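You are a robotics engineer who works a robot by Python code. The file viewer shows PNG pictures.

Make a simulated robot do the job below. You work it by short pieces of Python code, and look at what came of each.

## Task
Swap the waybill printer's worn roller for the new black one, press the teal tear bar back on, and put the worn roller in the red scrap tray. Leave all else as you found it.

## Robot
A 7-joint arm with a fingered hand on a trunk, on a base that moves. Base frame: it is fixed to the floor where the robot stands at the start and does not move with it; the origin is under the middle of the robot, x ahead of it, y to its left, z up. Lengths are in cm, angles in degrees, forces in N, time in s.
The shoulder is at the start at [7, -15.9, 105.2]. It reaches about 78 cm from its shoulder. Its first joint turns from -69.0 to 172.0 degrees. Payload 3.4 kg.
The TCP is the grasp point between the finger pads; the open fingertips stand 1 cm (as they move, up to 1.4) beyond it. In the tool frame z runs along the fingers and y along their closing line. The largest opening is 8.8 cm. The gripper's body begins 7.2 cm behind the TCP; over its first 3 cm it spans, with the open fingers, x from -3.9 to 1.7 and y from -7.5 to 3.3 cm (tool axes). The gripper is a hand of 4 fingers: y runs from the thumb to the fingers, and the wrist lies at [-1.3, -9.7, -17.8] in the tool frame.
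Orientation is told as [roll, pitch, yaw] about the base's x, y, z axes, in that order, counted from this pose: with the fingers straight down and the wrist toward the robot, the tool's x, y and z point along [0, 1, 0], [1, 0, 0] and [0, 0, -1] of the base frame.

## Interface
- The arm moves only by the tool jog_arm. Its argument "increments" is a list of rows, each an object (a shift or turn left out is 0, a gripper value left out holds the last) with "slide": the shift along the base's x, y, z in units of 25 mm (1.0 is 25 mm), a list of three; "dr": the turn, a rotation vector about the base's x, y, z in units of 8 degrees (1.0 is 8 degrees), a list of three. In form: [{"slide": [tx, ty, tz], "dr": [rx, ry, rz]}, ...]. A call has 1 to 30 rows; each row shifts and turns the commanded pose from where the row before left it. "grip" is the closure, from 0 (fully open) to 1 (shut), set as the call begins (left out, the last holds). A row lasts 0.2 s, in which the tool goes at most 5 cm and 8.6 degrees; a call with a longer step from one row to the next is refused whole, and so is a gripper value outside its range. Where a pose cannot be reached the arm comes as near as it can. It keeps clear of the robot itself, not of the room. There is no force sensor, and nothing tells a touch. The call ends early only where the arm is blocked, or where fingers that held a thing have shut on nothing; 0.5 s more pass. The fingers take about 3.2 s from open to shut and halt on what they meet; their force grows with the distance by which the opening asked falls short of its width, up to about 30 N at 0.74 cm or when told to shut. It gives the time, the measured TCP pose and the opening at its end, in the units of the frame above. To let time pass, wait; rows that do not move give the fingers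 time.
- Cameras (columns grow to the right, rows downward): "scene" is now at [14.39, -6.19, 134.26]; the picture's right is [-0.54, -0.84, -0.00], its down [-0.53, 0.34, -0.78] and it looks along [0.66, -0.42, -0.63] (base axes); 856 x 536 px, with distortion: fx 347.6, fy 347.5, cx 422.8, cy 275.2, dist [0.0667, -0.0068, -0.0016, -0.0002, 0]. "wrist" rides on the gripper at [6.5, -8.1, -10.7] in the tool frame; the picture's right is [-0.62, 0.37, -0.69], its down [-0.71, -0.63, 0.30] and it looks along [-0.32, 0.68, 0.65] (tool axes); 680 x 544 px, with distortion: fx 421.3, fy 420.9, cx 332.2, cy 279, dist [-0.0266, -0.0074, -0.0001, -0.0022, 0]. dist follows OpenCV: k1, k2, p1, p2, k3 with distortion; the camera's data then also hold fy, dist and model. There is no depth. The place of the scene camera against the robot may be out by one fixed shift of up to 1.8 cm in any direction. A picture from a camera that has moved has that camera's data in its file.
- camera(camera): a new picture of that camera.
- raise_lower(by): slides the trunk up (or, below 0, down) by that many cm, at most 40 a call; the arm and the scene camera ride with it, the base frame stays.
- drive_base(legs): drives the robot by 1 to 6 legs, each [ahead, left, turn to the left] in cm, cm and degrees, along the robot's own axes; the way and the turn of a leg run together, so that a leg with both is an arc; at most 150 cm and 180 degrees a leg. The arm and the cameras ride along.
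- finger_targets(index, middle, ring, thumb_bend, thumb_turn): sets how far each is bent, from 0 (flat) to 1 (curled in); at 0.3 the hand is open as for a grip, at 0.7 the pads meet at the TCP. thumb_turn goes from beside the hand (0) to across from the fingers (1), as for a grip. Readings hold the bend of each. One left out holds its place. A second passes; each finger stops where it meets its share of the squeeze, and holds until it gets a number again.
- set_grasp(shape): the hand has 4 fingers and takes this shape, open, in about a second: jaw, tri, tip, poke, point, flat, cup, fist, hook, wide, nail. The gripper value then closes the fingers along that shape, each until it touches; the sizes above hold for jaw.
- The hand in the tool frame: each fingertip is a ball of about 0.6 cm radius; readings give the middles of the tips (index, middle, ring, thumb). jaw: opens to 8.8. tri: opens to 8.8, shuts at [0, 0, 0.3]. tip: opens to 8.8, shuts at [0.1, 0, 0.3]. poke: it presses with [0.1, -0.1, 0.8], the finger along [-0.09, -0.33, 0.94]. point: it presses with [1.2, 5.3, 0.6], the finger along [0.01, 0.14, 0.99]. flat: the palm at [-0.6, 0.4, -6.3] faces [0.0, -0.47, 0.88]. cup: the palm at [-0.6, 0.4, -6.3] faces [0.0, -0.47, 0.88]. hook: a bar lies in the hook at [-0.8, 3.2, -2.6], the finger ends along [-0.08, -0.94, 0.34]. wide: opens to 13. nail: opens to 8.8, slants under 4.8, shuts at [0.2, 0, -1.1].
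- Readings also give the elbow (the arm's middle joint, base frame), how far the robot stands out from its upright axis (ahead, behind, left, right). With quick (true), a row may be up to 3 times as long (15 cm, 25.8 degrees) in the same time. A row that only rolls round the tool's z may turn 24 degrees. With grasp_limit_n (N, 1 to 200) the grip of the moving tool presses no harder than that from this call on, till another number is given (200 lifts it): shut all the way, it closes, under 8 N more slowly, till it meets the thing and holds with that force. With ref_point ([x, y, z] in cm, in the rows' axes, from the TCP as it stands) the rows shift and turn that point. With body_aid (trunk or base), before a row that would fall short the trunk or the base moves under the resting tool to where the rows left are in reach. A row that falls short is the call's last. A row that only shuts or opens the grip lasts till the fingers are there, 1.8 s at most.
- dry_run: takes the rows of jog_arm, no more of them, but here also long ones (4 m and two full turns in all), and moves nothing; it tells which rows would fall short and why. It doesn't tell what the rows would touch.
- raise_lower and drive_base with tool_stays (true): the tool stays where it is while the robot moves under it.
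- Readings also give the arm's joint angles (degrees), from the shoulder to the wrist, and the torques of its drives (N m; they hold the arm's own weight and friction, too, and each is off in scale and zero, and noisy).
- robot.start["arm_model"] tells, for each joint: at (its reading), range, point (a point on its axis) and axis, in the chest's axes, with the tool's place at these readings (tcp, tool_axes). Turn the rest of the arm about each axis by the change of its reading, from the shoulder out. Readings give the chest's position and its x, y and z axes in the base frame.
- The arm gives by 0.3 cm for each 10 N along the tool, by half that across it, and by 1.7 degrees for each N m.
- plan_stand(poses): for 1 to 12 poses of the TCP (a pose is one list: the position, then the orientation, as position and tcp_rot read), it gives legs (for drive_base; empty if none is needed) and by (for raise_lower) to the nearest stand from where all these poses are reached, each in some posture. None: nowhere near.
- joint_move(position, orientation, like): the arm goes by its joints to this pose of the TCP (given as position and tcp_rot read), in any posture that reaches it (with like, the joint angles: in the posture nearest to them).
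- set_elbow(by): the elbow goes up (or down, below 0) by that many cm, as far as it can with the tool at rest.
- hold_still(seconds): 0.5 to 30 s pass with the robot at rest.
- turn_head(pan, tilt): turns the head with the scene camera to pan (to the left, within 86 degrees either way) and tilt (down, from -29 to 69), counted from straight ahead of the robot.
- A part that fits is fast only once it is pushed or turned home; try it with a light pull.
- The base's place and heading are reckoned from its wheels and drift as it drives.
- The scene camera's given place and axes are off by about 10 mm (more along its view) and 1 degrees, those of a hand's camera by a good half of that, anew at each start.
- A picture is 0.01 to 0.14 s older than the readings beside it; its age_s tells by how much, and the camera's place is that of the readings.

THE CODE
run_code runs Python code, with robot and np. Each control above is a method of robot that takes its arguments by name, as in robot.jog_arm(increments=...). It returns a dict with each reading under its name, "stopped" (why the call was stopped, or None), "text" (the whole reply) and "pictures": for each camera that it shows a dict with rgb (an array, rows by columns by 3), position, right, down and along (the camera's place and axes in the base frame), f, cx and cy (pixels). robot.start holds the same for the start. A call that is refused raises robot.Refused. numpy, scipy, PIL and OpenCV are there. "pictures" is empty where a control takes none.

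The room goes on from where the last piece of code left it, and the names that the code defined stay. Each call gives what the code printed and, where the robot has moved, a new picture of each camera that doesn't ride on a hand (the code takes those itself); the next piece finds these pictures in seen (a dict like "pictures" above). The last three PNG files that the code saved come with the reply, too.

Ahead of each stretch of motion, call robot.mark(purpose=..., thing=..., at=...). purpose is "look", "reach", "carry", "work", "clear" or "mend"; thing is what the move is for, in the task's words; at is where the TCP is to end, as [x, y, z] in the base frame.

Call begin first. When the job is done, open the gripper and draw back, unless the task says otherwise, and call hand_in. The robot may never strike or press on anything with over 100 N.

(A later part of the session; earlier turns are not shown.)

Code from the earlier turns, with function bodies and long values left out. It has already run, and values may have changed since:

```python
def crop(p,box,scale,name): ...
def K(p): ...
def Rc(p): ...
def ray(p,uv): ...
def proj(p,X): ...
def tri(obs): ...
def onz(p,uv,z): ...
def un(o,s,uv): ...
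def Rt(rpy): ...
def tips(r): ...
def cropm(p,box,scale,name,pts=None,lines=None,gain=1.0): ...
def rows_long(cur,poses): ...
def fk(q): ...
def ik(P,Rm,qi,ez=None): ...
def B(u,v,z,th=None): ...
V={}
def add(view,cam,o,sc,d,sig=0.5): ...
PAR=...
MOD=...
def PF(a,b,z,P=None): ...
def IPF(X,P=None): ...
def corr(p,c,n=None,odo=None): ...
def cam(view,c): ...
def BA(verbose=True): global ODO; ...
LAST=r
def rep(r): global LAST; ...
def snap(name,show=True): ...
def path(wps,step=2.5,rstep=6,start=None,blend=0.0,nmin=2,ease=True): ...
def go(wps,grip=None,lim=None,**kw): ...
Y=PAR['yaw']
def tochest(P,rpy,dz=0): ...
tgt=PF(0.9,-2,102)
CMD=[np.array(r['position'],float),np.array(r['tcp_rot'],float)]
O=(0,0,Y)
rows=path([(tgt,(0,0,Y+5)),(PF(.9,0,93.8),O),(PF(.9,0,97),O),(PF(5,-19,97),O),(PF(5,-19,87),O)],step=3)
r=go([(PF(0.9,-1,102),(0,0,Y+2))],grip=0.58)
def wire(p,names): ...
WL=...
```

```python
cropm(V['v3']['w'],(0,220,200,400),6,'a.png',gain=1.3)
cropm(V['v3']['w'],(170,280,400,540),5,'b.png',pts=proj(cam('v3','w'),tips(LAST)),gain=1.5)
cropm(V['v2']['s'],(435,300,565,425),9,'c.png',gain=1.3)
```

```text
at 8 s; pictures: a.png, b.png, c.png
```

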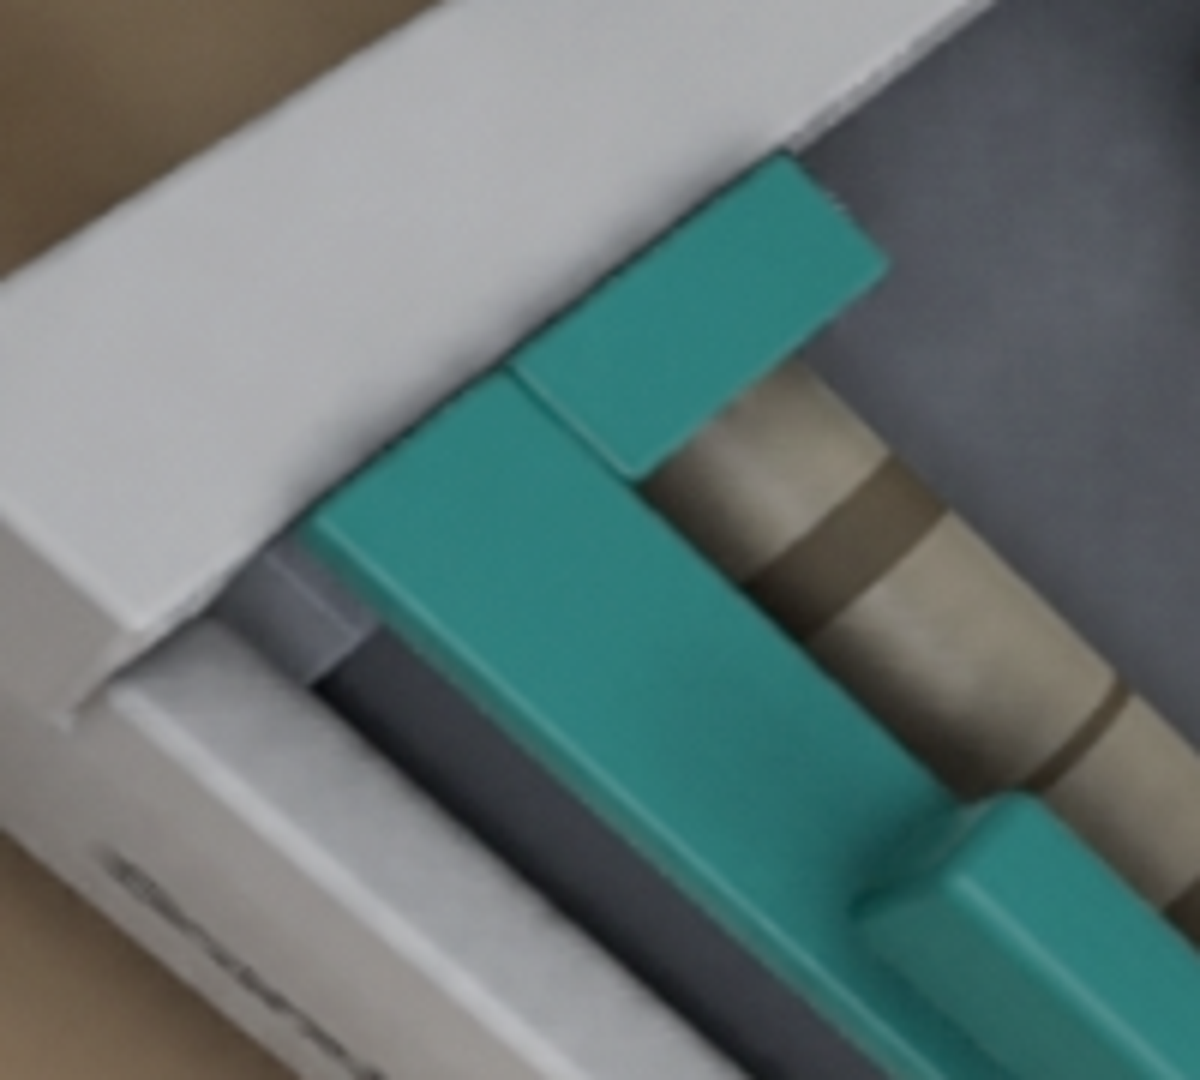

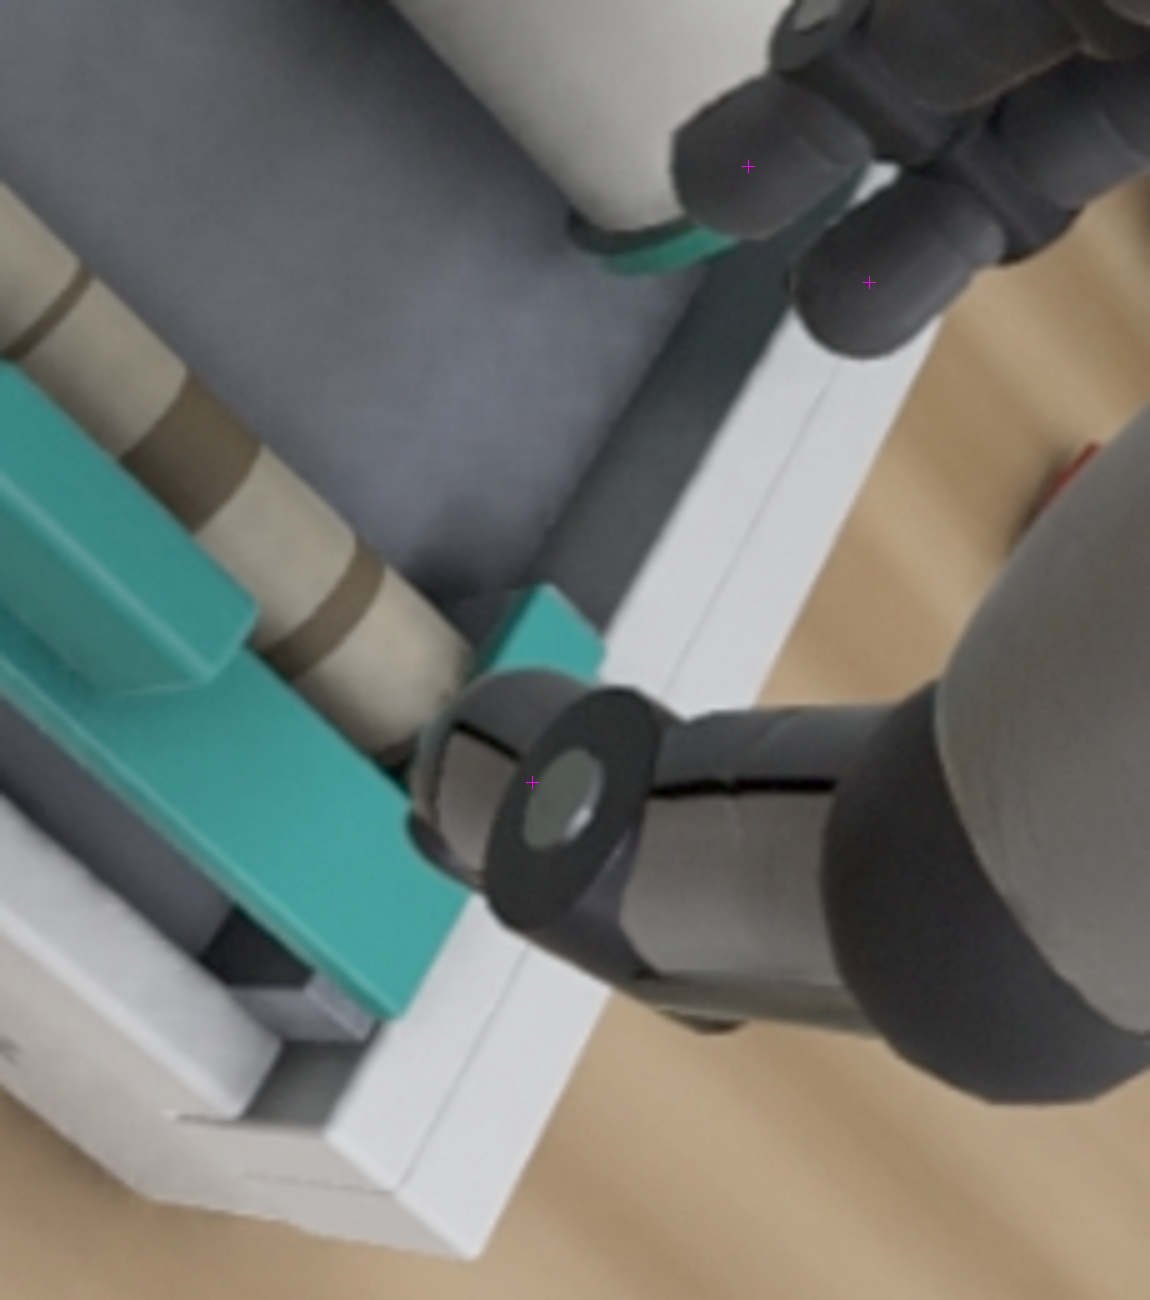

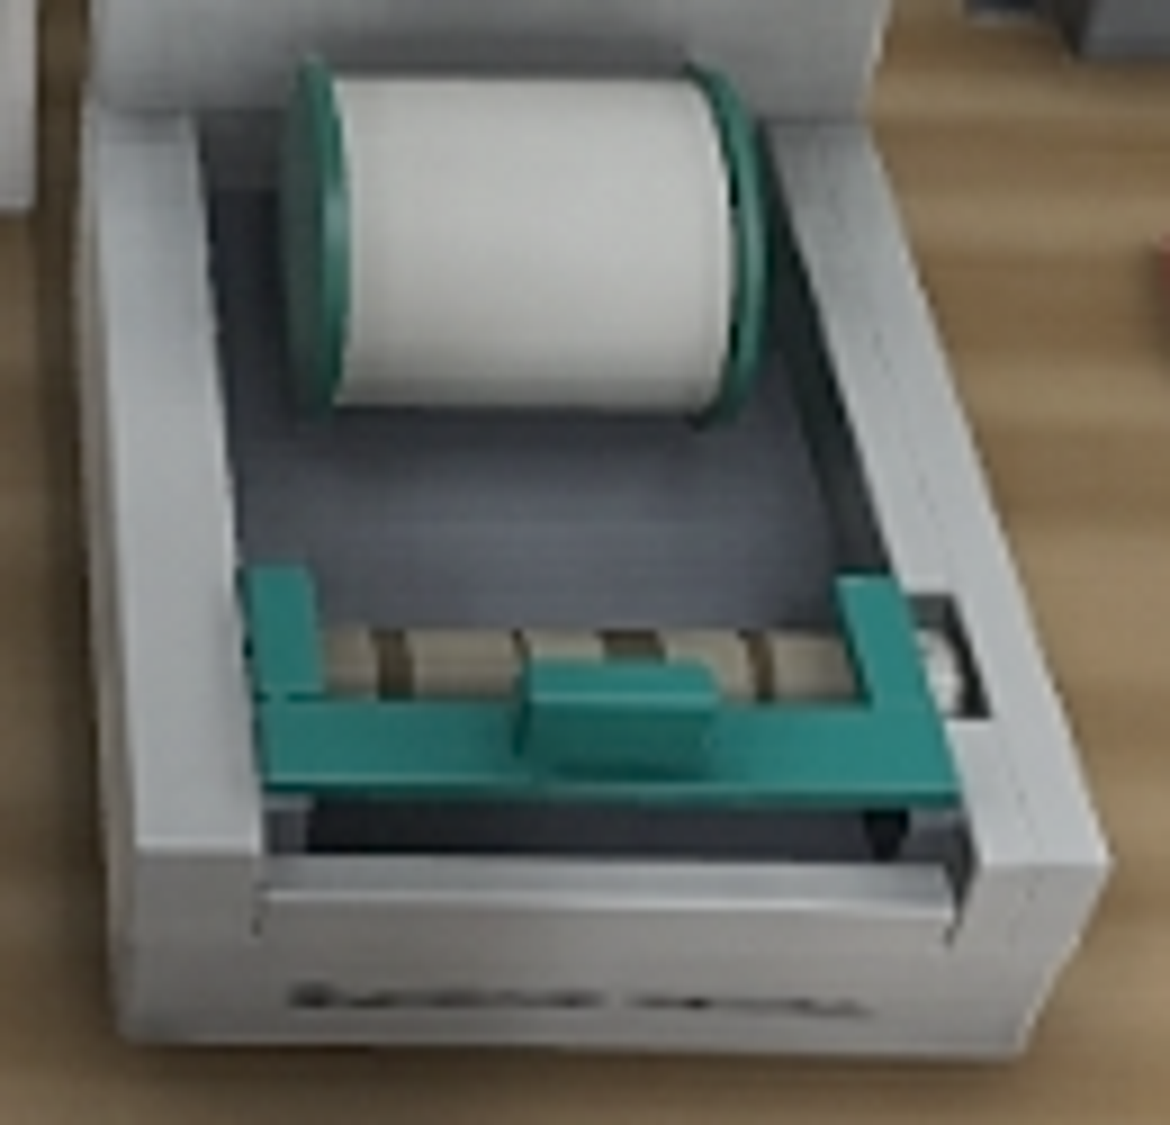

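```python
add('v3','w',(0,220),6,dict(barFL=(314,516),barBL=(783,152),barBLi=(892,263),barMLi=(637,484),FLi=(133,628),tabFL=(950,874,2),tabBL=(1022,786,2)))
add('v3','w',(170,280),5,dict(barFR=(397,1019),barBRi=(547,582),barBR=(609,647),FRi=(327,1133),FRo=(476,1261),tabFR=(210,682,2),tabBR=(262,607,2),FRb=(146,1198,2)))
add('v3','w',(170,280),5,dict(tip0=(748,162),tip1=(868,283)),2.5)
add('v3','w',(0,0),2,dict(BLo=(473,241),f_usb=(211,230,2)),1)
add('v2','s',(435,300),9,dict(FLo=(136,850),FRo=(1111,864),FLb=(120,1042,2),FRb=(1024,1056,2),FLi=(263,851),FRi=(980,863),barFL=(266,782),barFR=(958,793),barBL=(250,567),barBR=(898,576),barBLi=(309,567),barBRi=(836,576),barMLi=(324,697),barMRi=(870,703),BLo=(98,110),BRo=(867,119),pkFR=(994,718),pkBR=(951,593),tabFL=(526,700,2),tabFR=(717,702,2),tabBL=(526,660,2),tabBR=(707,661,2)))
BA()
```

```text
cost 49.587207165247776 338
{'px': (56.52, 0.1), 'py': (-37.54, 0.12), 'yaw': (-23.31, 0.35), 'af': (-1.18, 0.02), 'ab': (17.77, 0.12), 'bo': (8.89, 0.05), 'bi': (6.58, 0.04), 'zt': (92.13, 0.18), 'z0': (85.25, 0.22), 'bb': (6.42, 0.04), 'zb': (92.57, 0.18), 'a1': (1.81, 0.02), 'a2': (4.72, 0.03), 'bb2': (5.18, 0.03), 'at0': (0.43, 0.03), 'at1': (1.3, 0.04), 'bt': (1.72, 0.02), 'ztab': (94.56, 0.17), 'ag0': (1.83, 0.03), 'ag1': (4.67, 0.05), 'bg': (7.56, 0.05)}
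{'f_gear': array([ 76.12, -18.8 ,  87.2 ]), 'f_cardFR': array([ 73.85, -18.02,  85.15]), 'f_usb': array([ 76.09, -29.59,  85.34])} {'s': array([-0.08,  0.41,  0.77, -1.17,  0.23, -0.04]), 'w': array([ 0.16, -0.59,  0.38, -0.2 ,  0.17, -0.1 ])} [ 0.08 -0.15  0.26]
('v0', 's', 'tip0') [ 1.16 -0.8 ]
('v0', 's', 'tip3') [-0.07  0.65]
('v0', 'w', 'FLb') [-1.16 -1.86]
('v0', 'w', 'tip0') [ 0.7  -0.52]
('v0', 'w', 'tip1') [ 0.58 -0.94]
('v0', 'w', 'tip2') [-0.55  2.71]
('v0', 'w', 'tip3') [-4.01 -2.97]
('v1', 'w', 'barBR') [ 0.02 -1.3 ]
('v3', 'w', 'tip0') [-0.29  0.17]
('v3', 'w', 'tip1') [ 0.31 -0.52]
at 8 s; pictures: none, as the robot has not moved
```

```python
Y=PAR['yaw']; O=(0,0,Y)
r=go([(PF(0.85,-0.1,93.8),O)],grip=0.7,step=2)
print(r['fingertips'])
v=snap('v4',False)
cropm(v['w'],(100,150,500,544),3,'w.png',lines=wire(cam('v4','w'),WL),pts=proj(cam('v4','w'),tips(r)),gain=1.4)
```

```text
stopped None | pos [57.32, -37.89, 93.86] PF [ 0.87 -0.   93.86] rot [0.2, 0.3, -23.0] w 2.55 bend [0.58, 0.58, 0.95, 0.59, 1.0]
  q [133.8, -9.5, -45.2, 137.7, 136.0, -40.8, -118.2] tq [8.52, -2.05, -2.76, -1.26, 0.18, -0.29, -0.04] elbow [46.03, -16.68, 134.39] chest [15.86, -8.59, 116.59]
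  err [0.05 0.08 0.06] [0.2  0.3  0.31] rows 6
[[0.76, 1.84, 0.3], [-0.67, 2.0, 0.39], [-2.12, -0.6, -4.61], [0.06, -2.03, 0.3]]
at 10 s; pictures: scene, w.png
```

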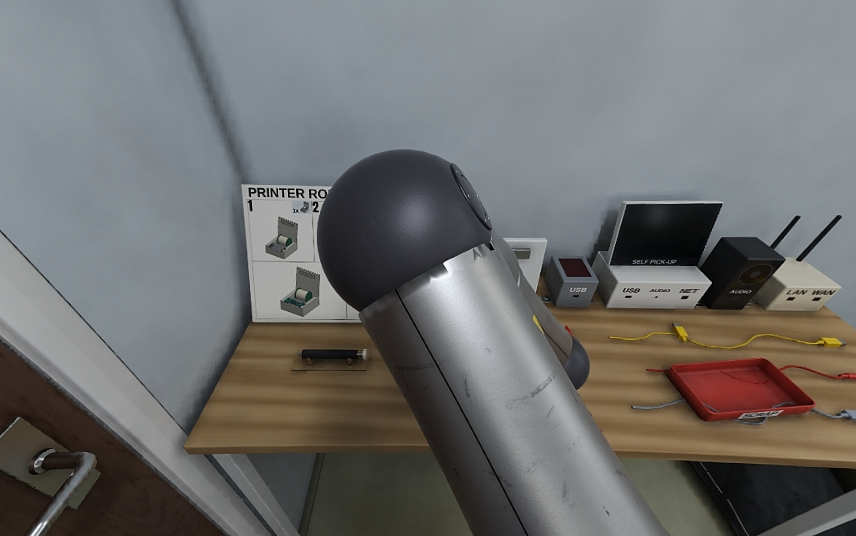

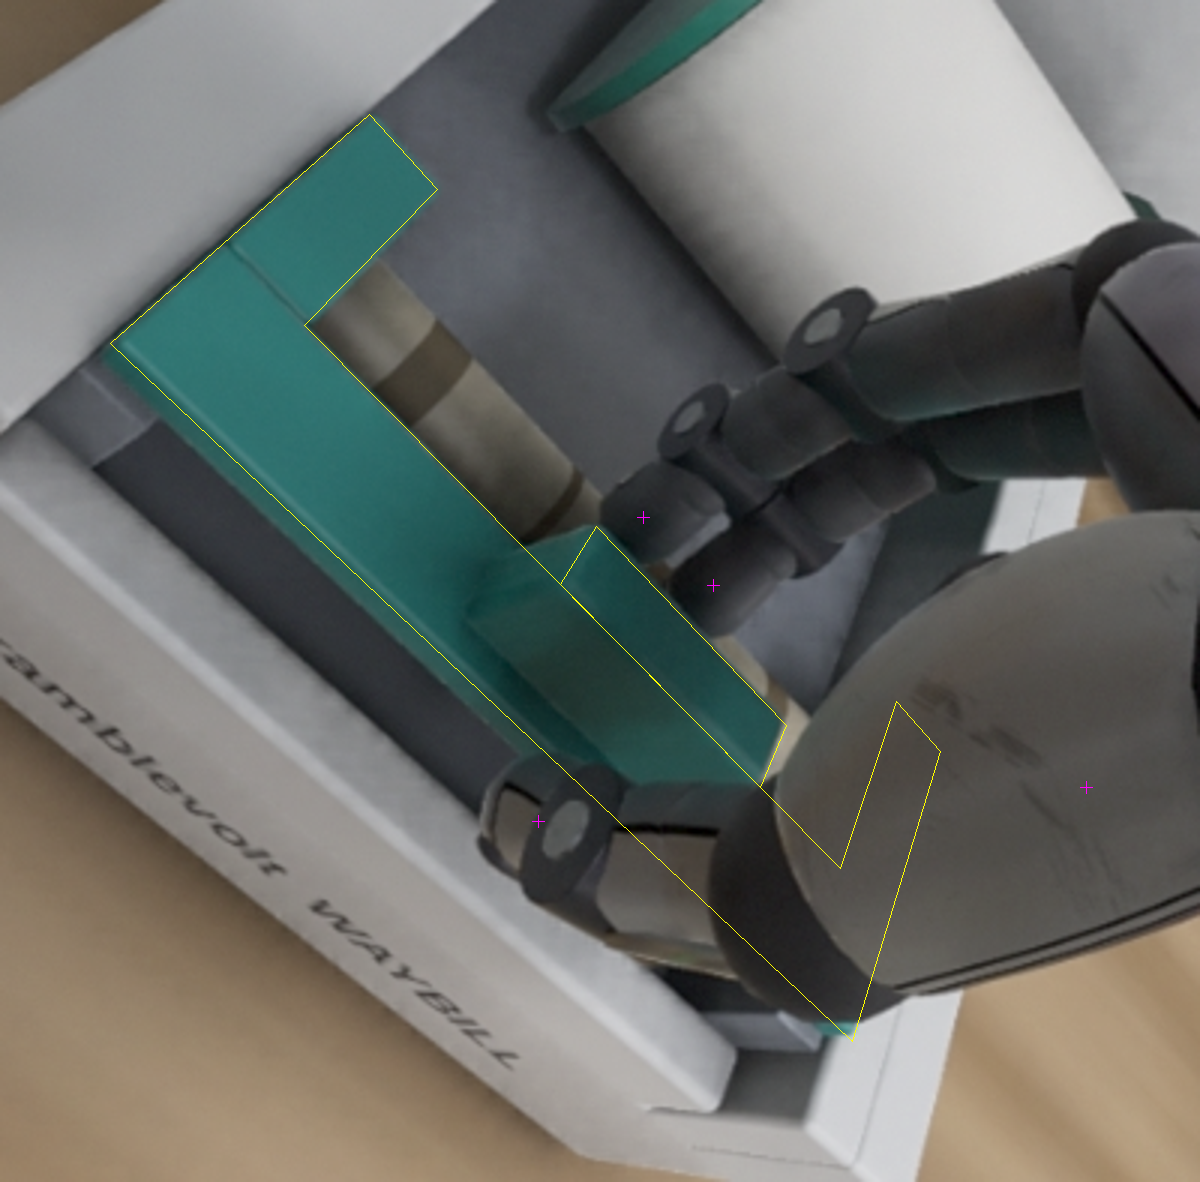

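```python
robot.mark(purpose='reach',thing='teal tear bar',at=CMD[0].tolist())
r=robot.jog_arm(increments=[{}],grip=1.0,grasp_limit_n=28); rep(r); print(r['fingertips'])
v=snap('v5',False)
cropm(v['w'],(100,150,500,544),3,'w.png',lines=wire(cam('v5','w'),WL),pts=proj(cam('v5','w'),tips(r)),gain=1.4)
```

```text
stopped None | pos [57.15, -38.11, 93.88] PF [ 0.8  -0.27 93.88] rot [0.1, 0.3, -23.3] w 0.22 bend [0.68, 0.69, 0.98, 0.68, 1.0]
  q [133.8, -9.5, -45.4, 137.7, 136.1, -40.8, -118.2] tq [9.06, -2.36, -1.66, -1.18, -0.15, -0.56, 0.05] elbow [46.03, -16.68, 134.39] chest [15.87, -8.66, 116.65]
[[1.14, 0.69, 0.28], [-0.69, 0.69, 0.26], [-2.13, -0.6, -5.03], [0.07, -0.89, 0.3]]
at 12 s; pictures: scene, w.png
```

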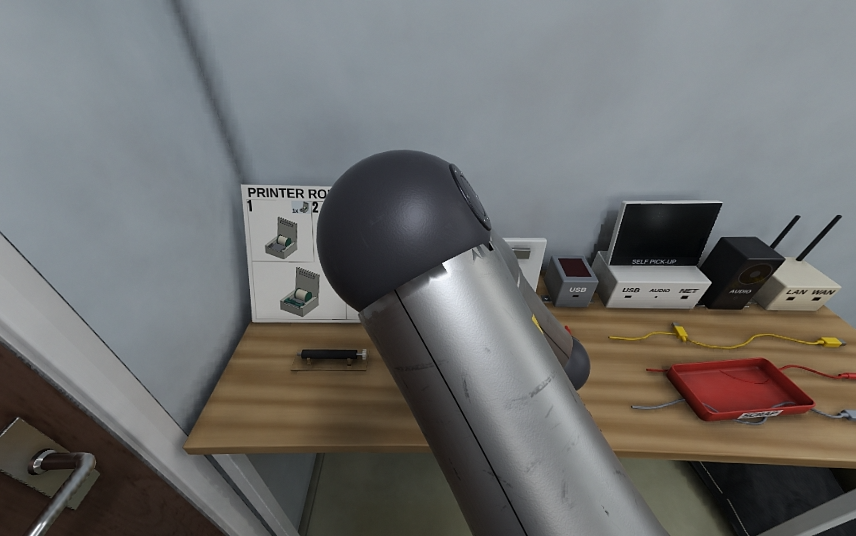

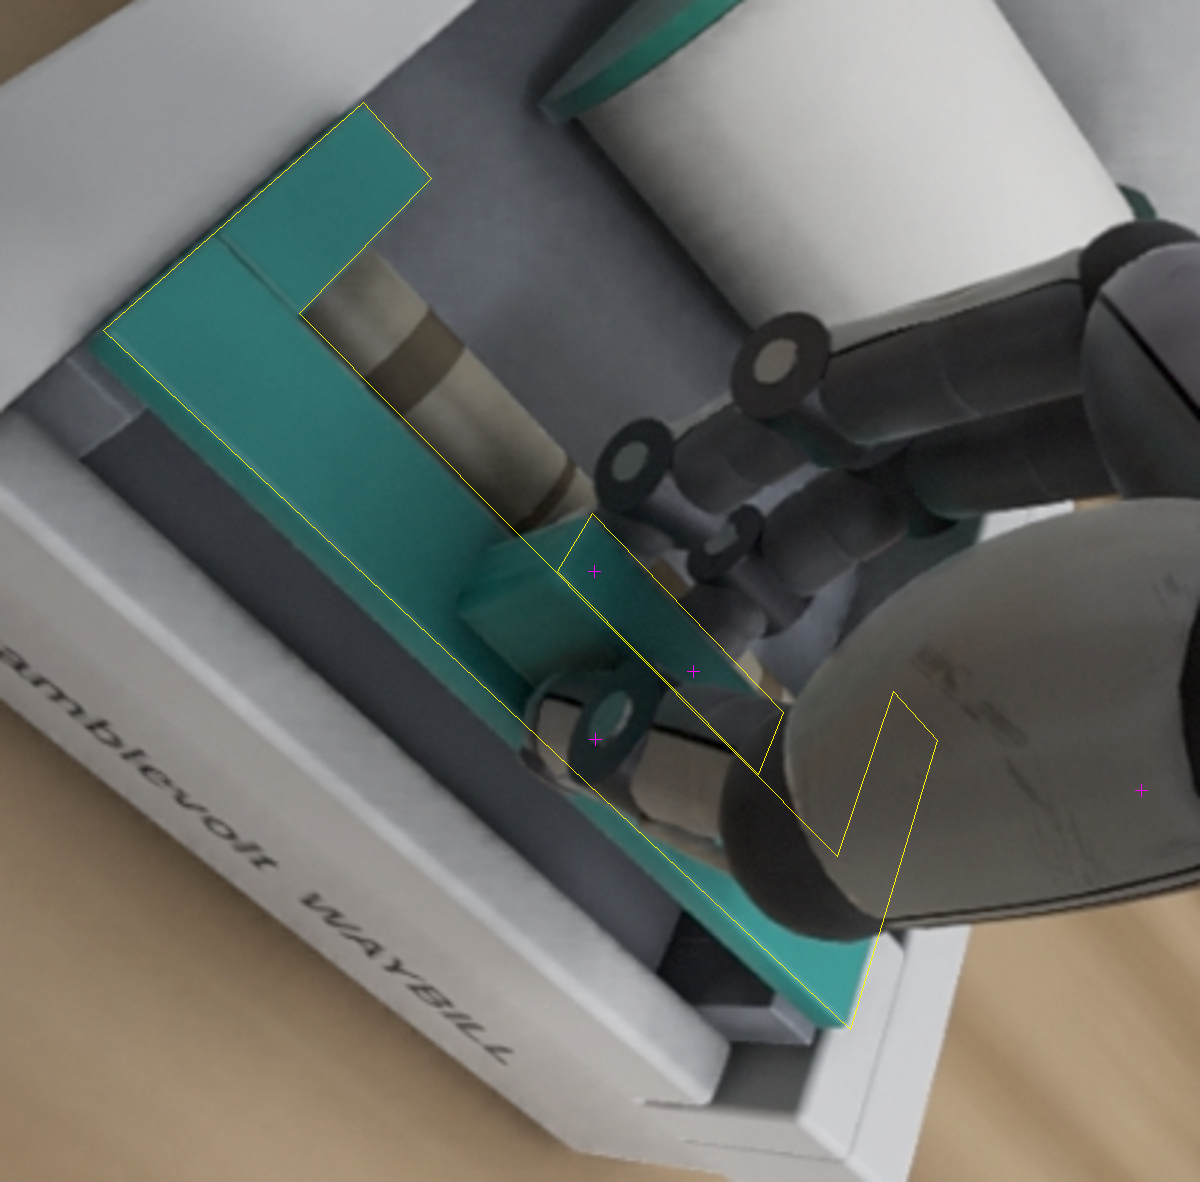

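```python
tgt=PF(0.85,-0.1,97.3)
robot.mark(purpose='work',thing='teal tear bar',at=tgt.tolist())
r=go([(tgt,O)],step=0.7)
print(r['fingertips'])
v=snap('v6',False)
cropm(v['w'],(50,130,450,544),3,'w.png',lines=wire(cam('v5','w'),WL),gain=1.5)
```

```text
stopped None | pos [57.2, -38.05, 97.52] PF [ 0.82 -0.2  97.52] rot [0.1, 0.1, -23.3] w 0.24 bend [0.69, 0.68, 1.0, 0.68, 1.0]
  q [142.8, -10.5, -46.4, 138.8, 127.2, -35.1, -114.1] tq [8.77, -2.22, -2.56, -1.97, 0.14, -0.2, 0.05] elbow [42.67, -16.72, 137.59] chest [15.84, -8.67, 116.59]
  err [-0.07 -0.08  0.22] [0.1  0.1  0.01] rows 7
[[0.87, 0.78, 0.34], [-0.66, 0.82, 0.27], [-2.09, -0.33, -5.54], [0.07, -0.84, 0.15]]
at 14 s; pictures: scene, w.png
```

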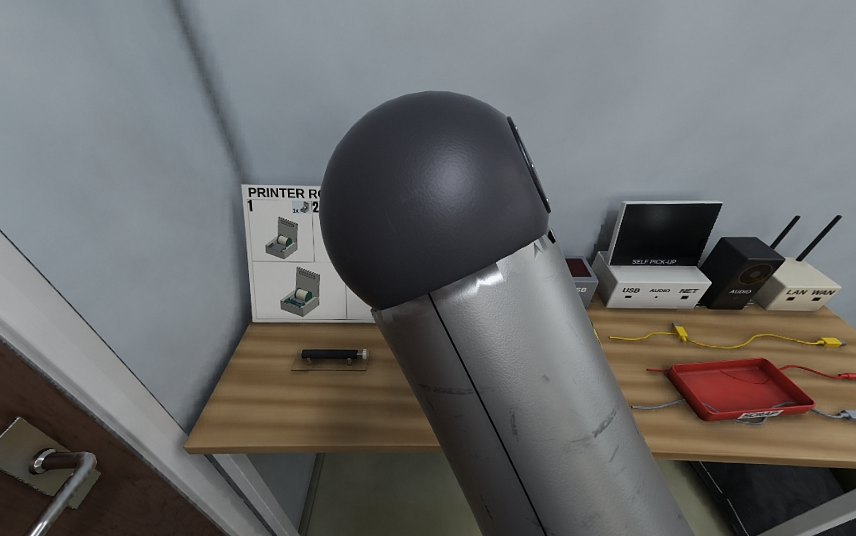

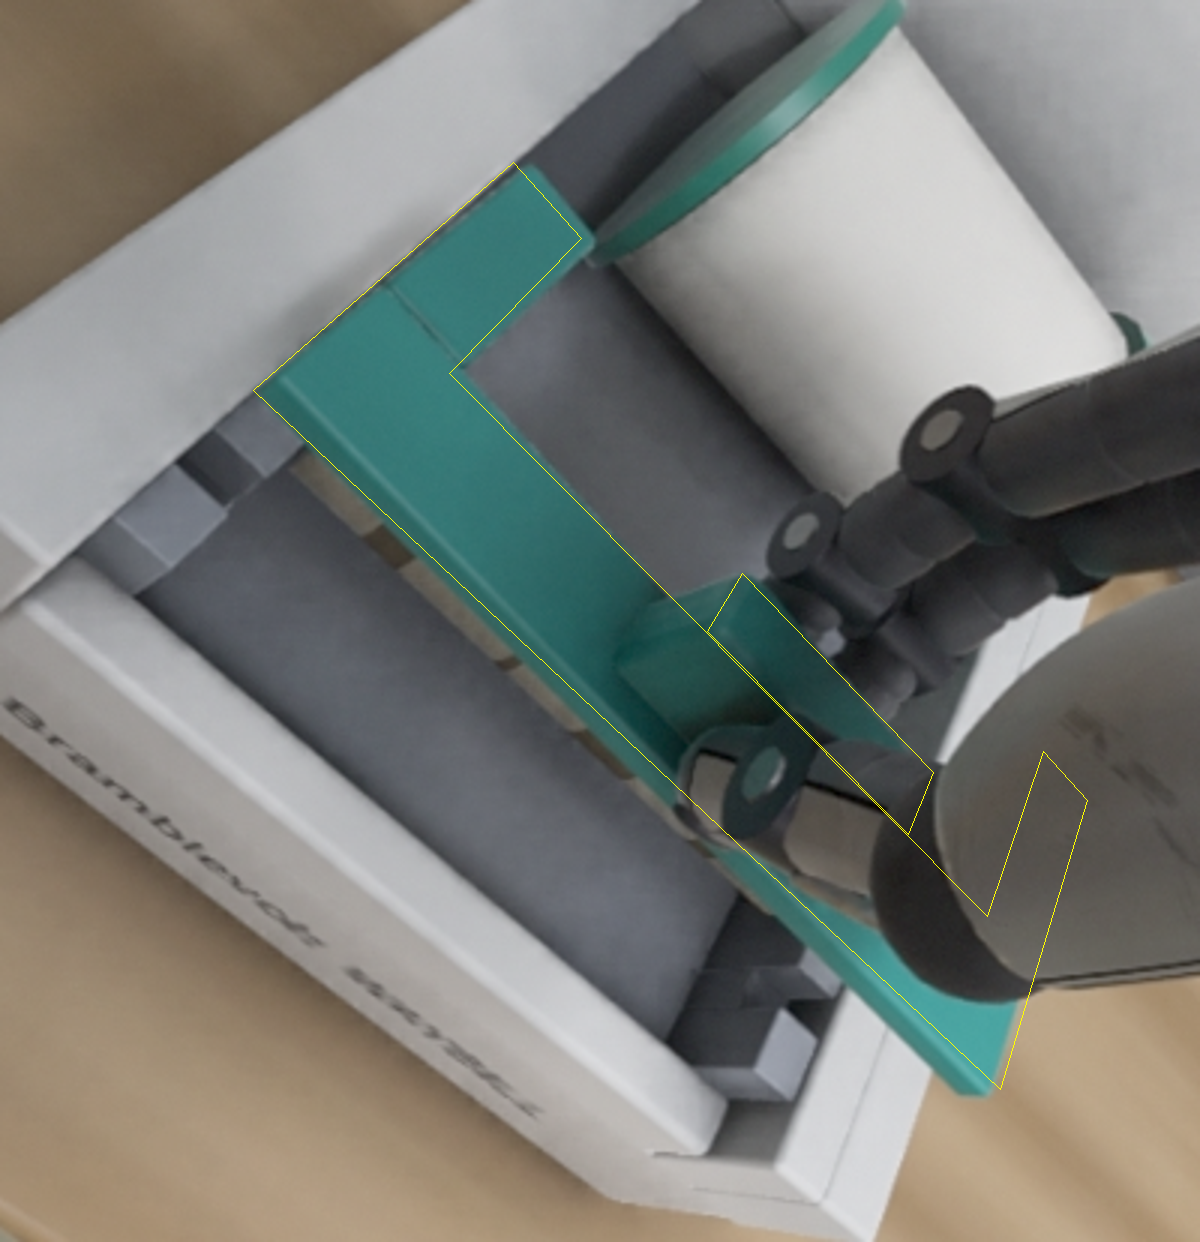

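```python
cropm(V['v6']['w'],(50,230,180,345),9,'a.png',gain=1.8)
cropm(V['v6']['w'],(255,410,395,544),8,'b.png',gain=1.8)
```

```text
at 14 s; pictures: a.png, b.png
```

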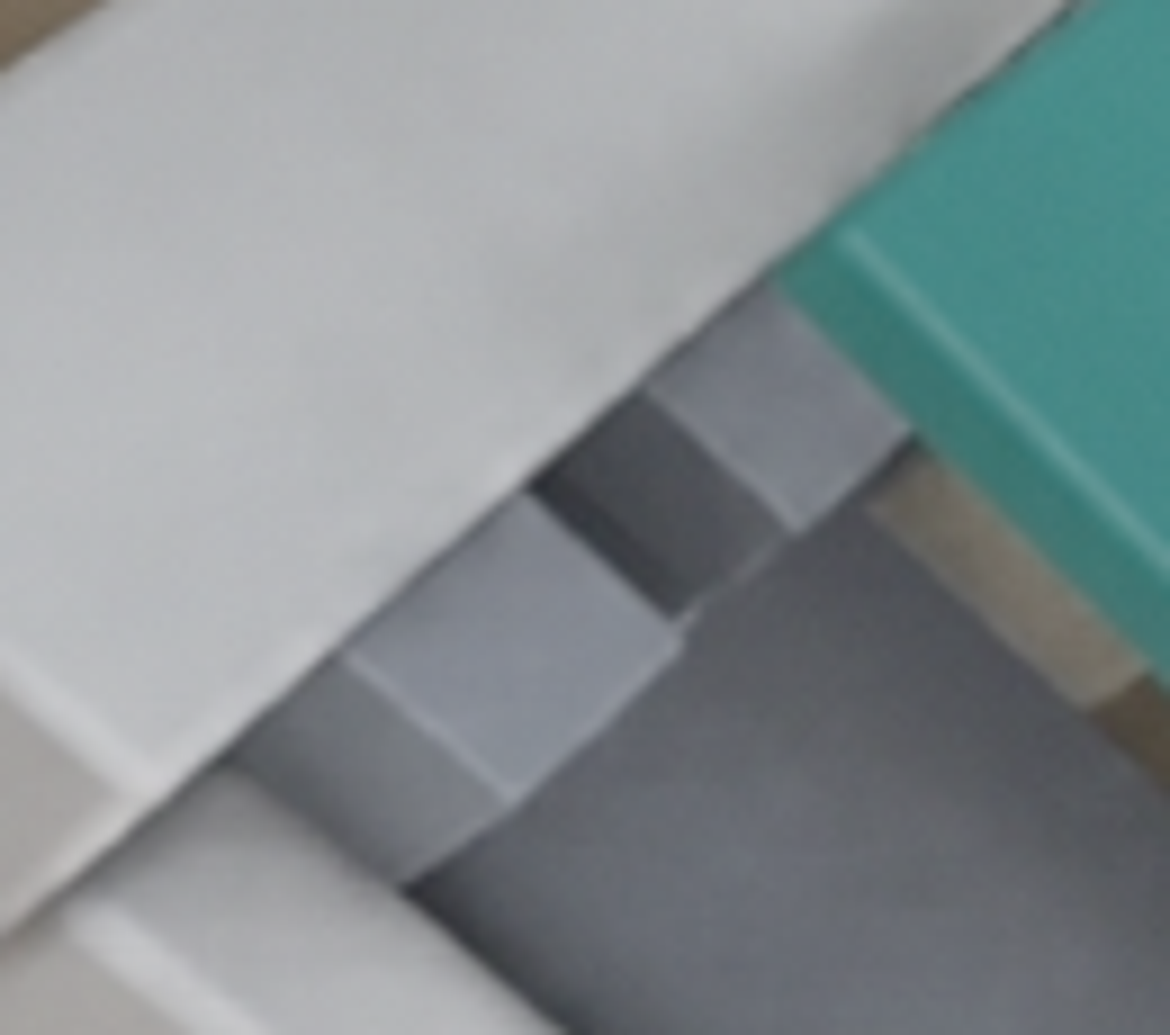

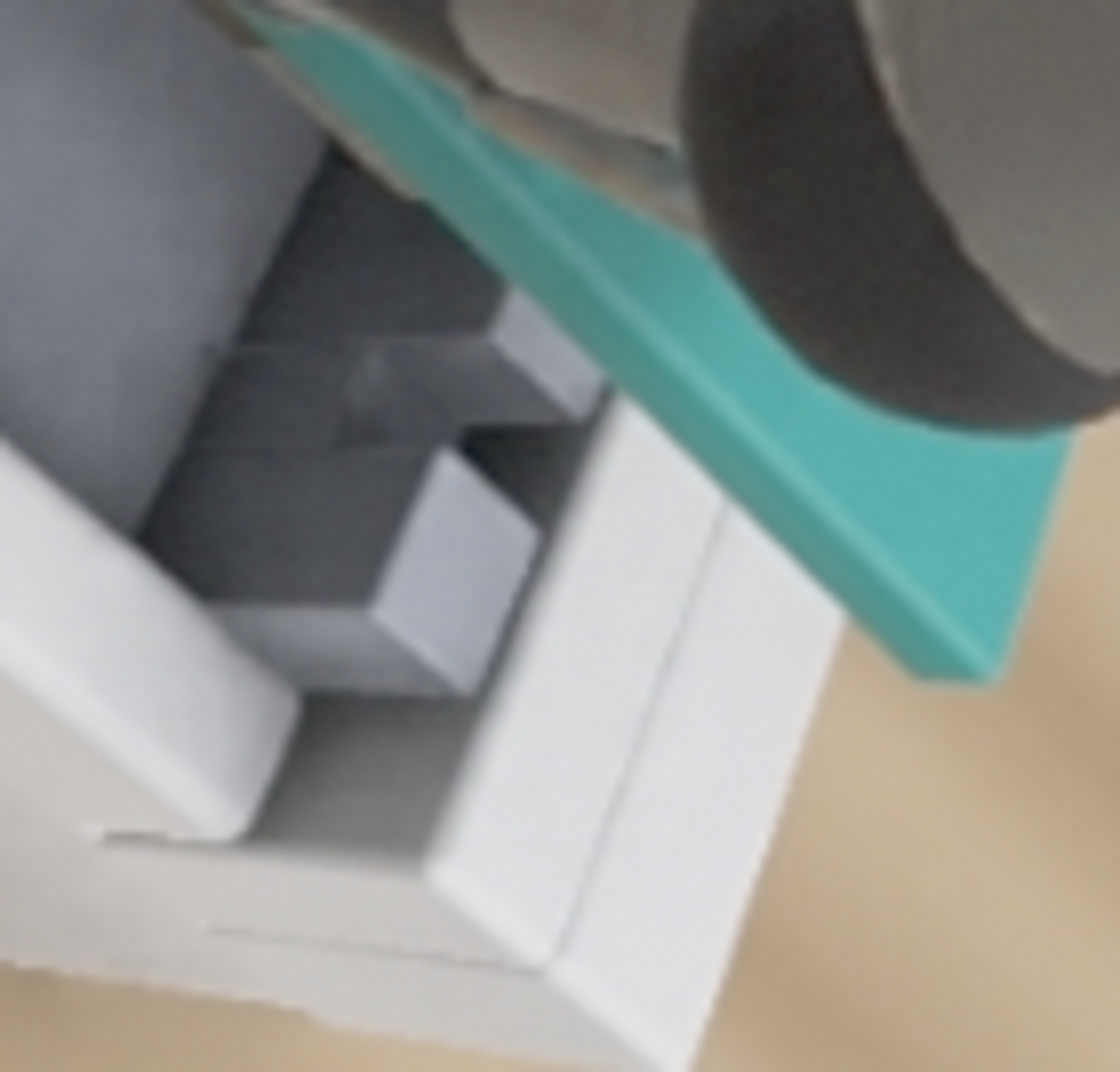

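```python
def onb(p,uv,b):
    o,d=ray(p,uv); o2=IPF(o); d2=IPF(o+d)-o2; return o2+d2*(b-o2[1])/d2[1]
def ona(p,uv,a):
    o,d=ray(p,uv); o2=IPF(o); d2=IPF(o+d)-o2; return o2+d2*(a-o2[0])/d2[0]
PAR.update(ak0=0,ak1=1,ak2=1.8,bk0=5.6,bk1=6.4,zk=91.7)
MOD.update(kL0i='ak0,bk0,zk',kL0o='ak0,bk1,zk',kL1i='ak1,bk0,zk',kL1o='ak1,bk1,zk',kL2i='ak2,bk0,zk',kL2o='ak2,bk1,zk',kR0i='ak0,-bk0,zk',kR0o='ak0,-bk1,zk',kR1i='ak1,-bk0,zk',kR1o='ak1,-bk1,zk',kR2i='ak2,-bk0,zk',kR2o='ak2,-bk1,zk')
add('v6','w',(50,230),9,dict(FLi=(150,795),kL0i=(514,800),kL1i=(688,635),kL2i=(797,532)))
add('v6','w',(255,410),8,dict(FRi=(428,872),kR0i=(370,609),kR0o=(472,694),kR1i=(443,447),kR1o=(542,534),kR2i=(489,336),kR2o=(587,423)))
add('v3','w',(0,220),6,dict(kL0i=(358,634)))
add('v3','w',(170,280),5,dict(kR0i=(305,988),kR0o=(366,1040)))
add('v4','w',(100,150),3,dict(barBL=(370,116),barBLi=(437,189),barMLi=(306,324),FRi=(806,1124),kR0i=(779,1013),kR0o=(818,1049)),0.7)
BA()
c6=cam('v6','w')
print('slot floor',onb(c6,un((255,410),8,(372,345)),-PAR['bk0']),onb(c6,un((255,410),8,(335,445)),-PAR['bk0']))
print('floor',onb(c6,un((255,410),8,(180,447)),-PAR['bk0']))
a=onb(c6,un((255,410),8,(997,684)),-6.42); b=onb(c6,un((255,410),8,(917,682)),-6.42); print('bar corner',a,b)
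print('front wall',onb(c6,un((255,410),8,(238,840)),-6.58),onb(c6,un((255,410),8,(303,700)),-6.58))
cs=cam('v6','s')
cropm(V['v6']['s'],(590,310,856,450),5,'a.png',gain=1.3,lines=[proj(cs,[PF(a,b,85.25) for a,b in [(4,-12),(4,-25),(8.8,-25),(8.8,-12)]])])
```

```text
cost 53.66277474947772 396
{'px': (56.54, 0.09), 'py': (-37.56, 0.12), 'yaw': (-23.35, 0.35), 'af': (-1.18, 0.02), 'ab': (17.84, 0.1), 'bo': (8.93, 0.04), 'bi': (6.6, 0.03), 'zt': (92.05, 0.14), 'z0': (85.14, 0.18), 'bb': (6.45, 0.03), 'zb': (92.48, 0.15), 'a1': (1.82, 0.02), 'a2': (4.74, 0.03), 'bb2': (5.2, 0.03), 'at0': (0.43, 0.03), 'at1': (1.3, 0.04), 'bt': (1.73, 0.02), 'ztab': (94.49, 0.15), 'ag0': (1.84, 0.03), 'ag1': (4.69, 0.04), 'bg': (7.59, 0.04), 'ak0': (-0.19, 0.02), 'ak1': (0.83, 0.03), 'ak2': (1.55, 0.03), 'bk0': (5.63, 0.03), 'bk1': (6.57, 0.04), 'zk': (91.87, 0.15)}
{'f_gear': array([ 76.22, -18.76,  87.09]), 'f_cardFR': array([ 73.95, -17.97,  85.03]), 'f_usb': array([ 76.2 , -29.59,  85.22])} {'s': array([-0.16,  0.41,  0.64, -1.17,  0.25, -0.03]), 'w': array([ 0.17, -0.59,  0.32, -0.21,  0.19, -0.07])} [ 0.   -0.15  0.25]
('v0', 's', 'tip0') [ 1.24 -0.75]
('v0', 's', 'tip3') [-0.26  0.58]
('v0', 'w', 'FLb') [-1.15 -1.86]
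('v0', 'w', 'tip0') [ 0.55 -0.55]
('v0', 'w', 'tip1') [ 0.39 -1.04]
('v0', 'w', 'tip2') [-0.8   2.54]
('v0', 'w', 'tip3') [-3.59 -3.95]
('v1', 'w', 'barBR') [-0.   -1.28]
('v3', 'w', 'tip0') [-0.06  0.19]
('v3', 'w', 'tip1') [ 0.52 -0.52]
slot floor [ 1.54 -5.63 90.76] [ 0.85 -5.63 90.85]
floor [ 0.86 -5.63 89.28]
bar corner [-0.07 -6.42 95.92] [-0.08 -6.42 95.38]
front wall [-1.13 -6.58 90.3 ] [-0.26 -6.58 90.33]
at 14 s; pictures: a.png
```

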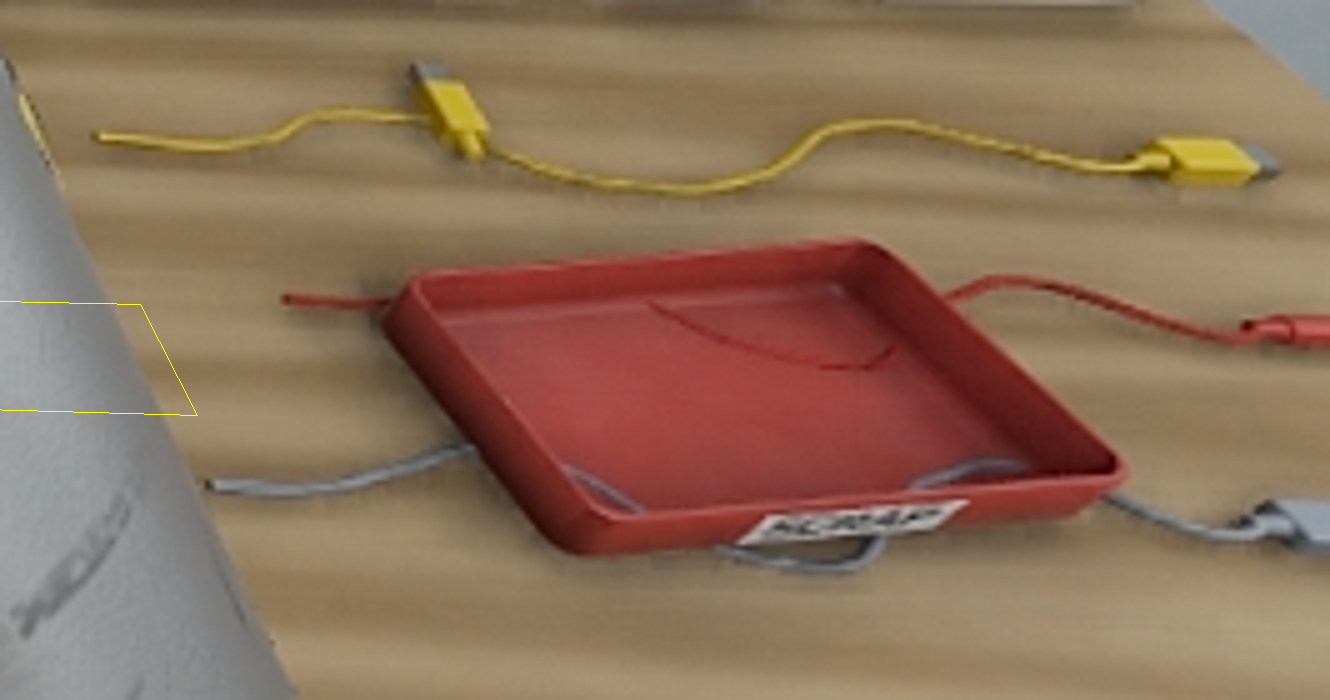

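```python
robot.mark(purpose='carry',thing='teal tear bar',at=PF(5.5,-18.5,88).tolist())
r=go([(PF(3,-15.8,96.5),O)],step=3)
print(r['fingertips'])
v=snap('v7')
cropm(v['s'],(435,300,635,425),6,'a.png',gain=1.4)
```

```text
stopped None | pos [53.01, -53.39, 96.68] PF [  3.03 -15.93  96.68] rot [0.3, 0.0, -23.2] w 0.26 bend [0.69, 0.69, 1.0, 0.68, 1.0]
  q [139.4, 16.4, -67.2, 121.2, 108.1, -45.6, -118.2] tq [6.39, -5.17, -3.04, -2.87, 0.19, -0.22, -0.01] elbow [44.84, -30.53, 135.65] chest [15.74, -8.72, 116.54]
  err [-0.02 -0.14  0.18] [0.3  0.   0.11] rows 7
[[0.87, 0.78, 0.34], [-0.67, 0.68, 0.34], [-2.09, -0.33, -5.54], [0.07, -0.84, 0.15]]
at 16 s; pictures: scene, w.png, a.png
```

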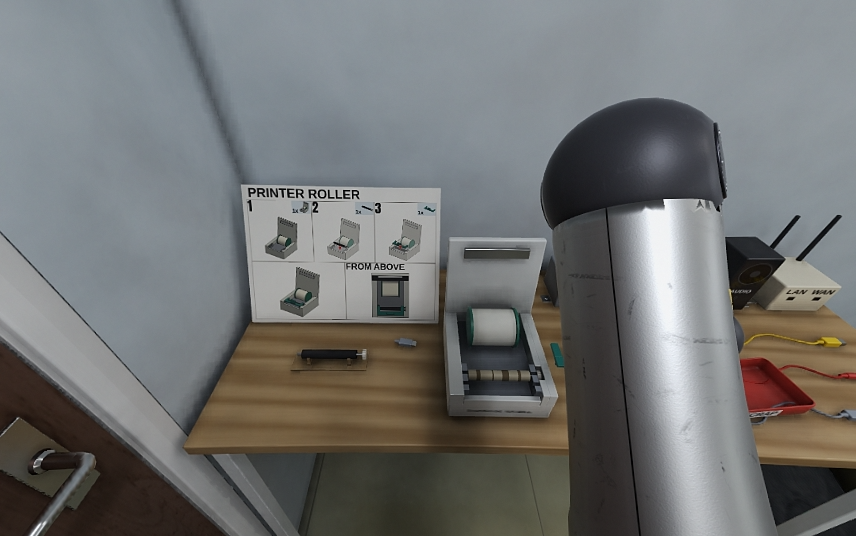

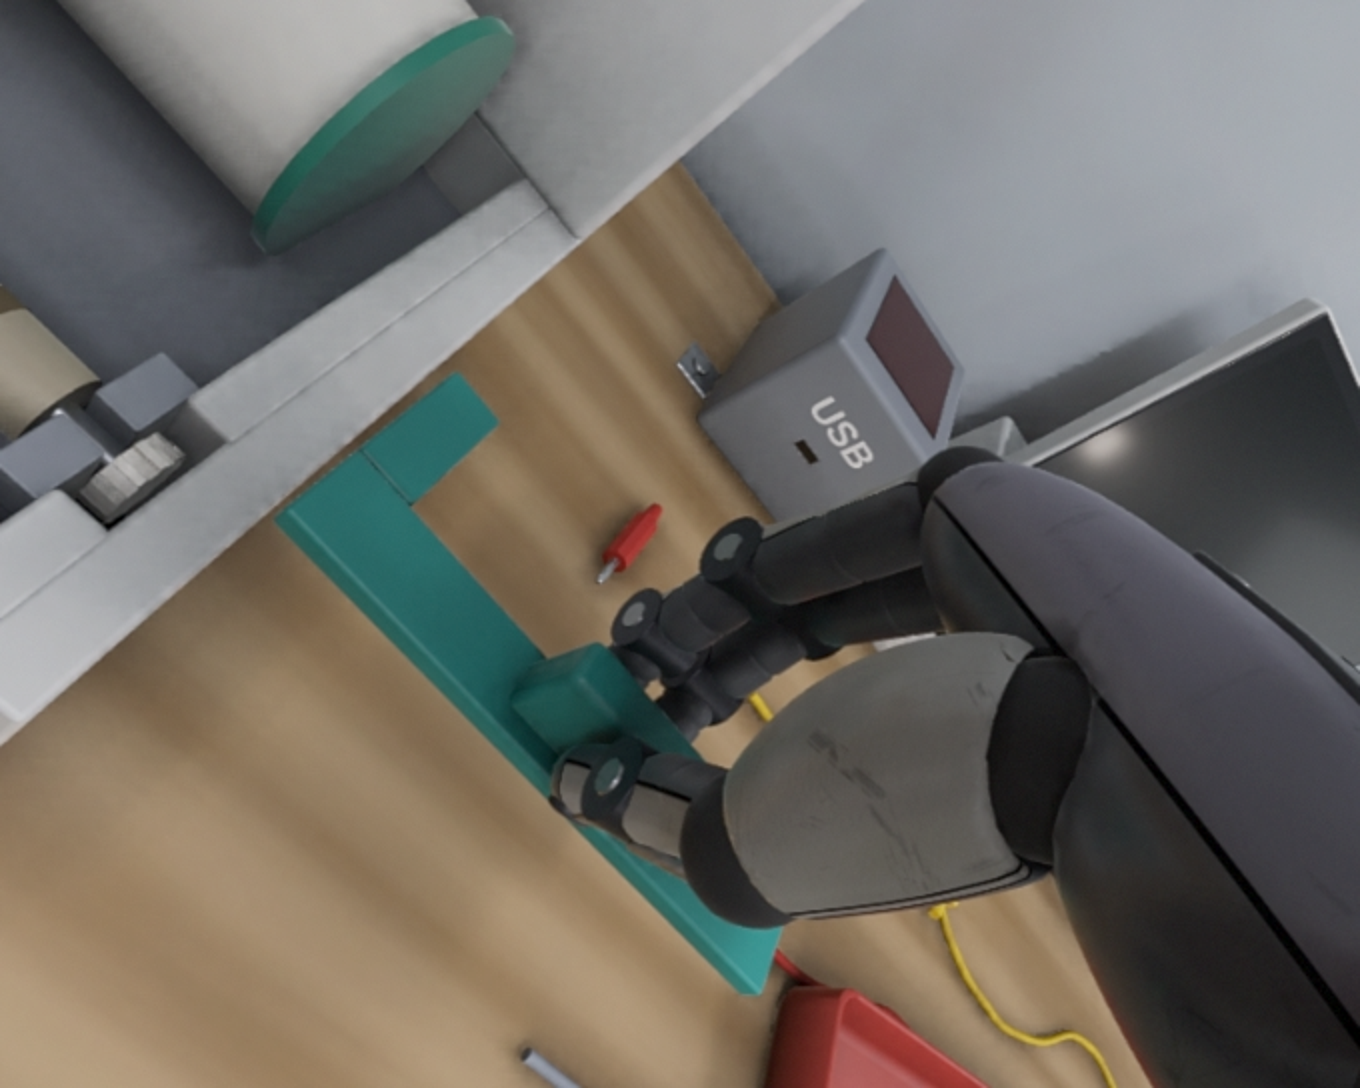

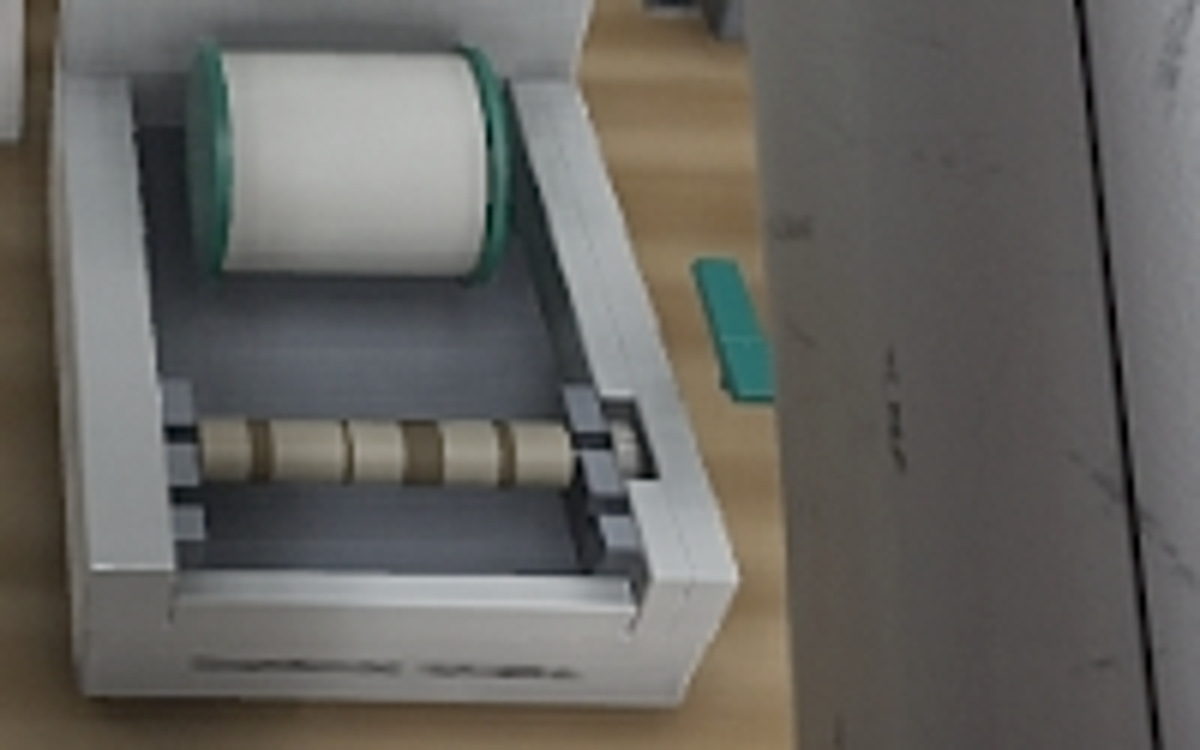

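```python
cropm(V['v7']['w'],(0,135,130,280),8,'a.png',gain=1.5)
cropm(V['v7']['s'],(540,335,575,375),24,'b.png',gain=1.4)
cropm(V['v7']['w'],(130,175,400,510),3.5,'c.png',gain=1.7)
```

```text
at 16 s; pictures: a.png, b.png, c.png
```

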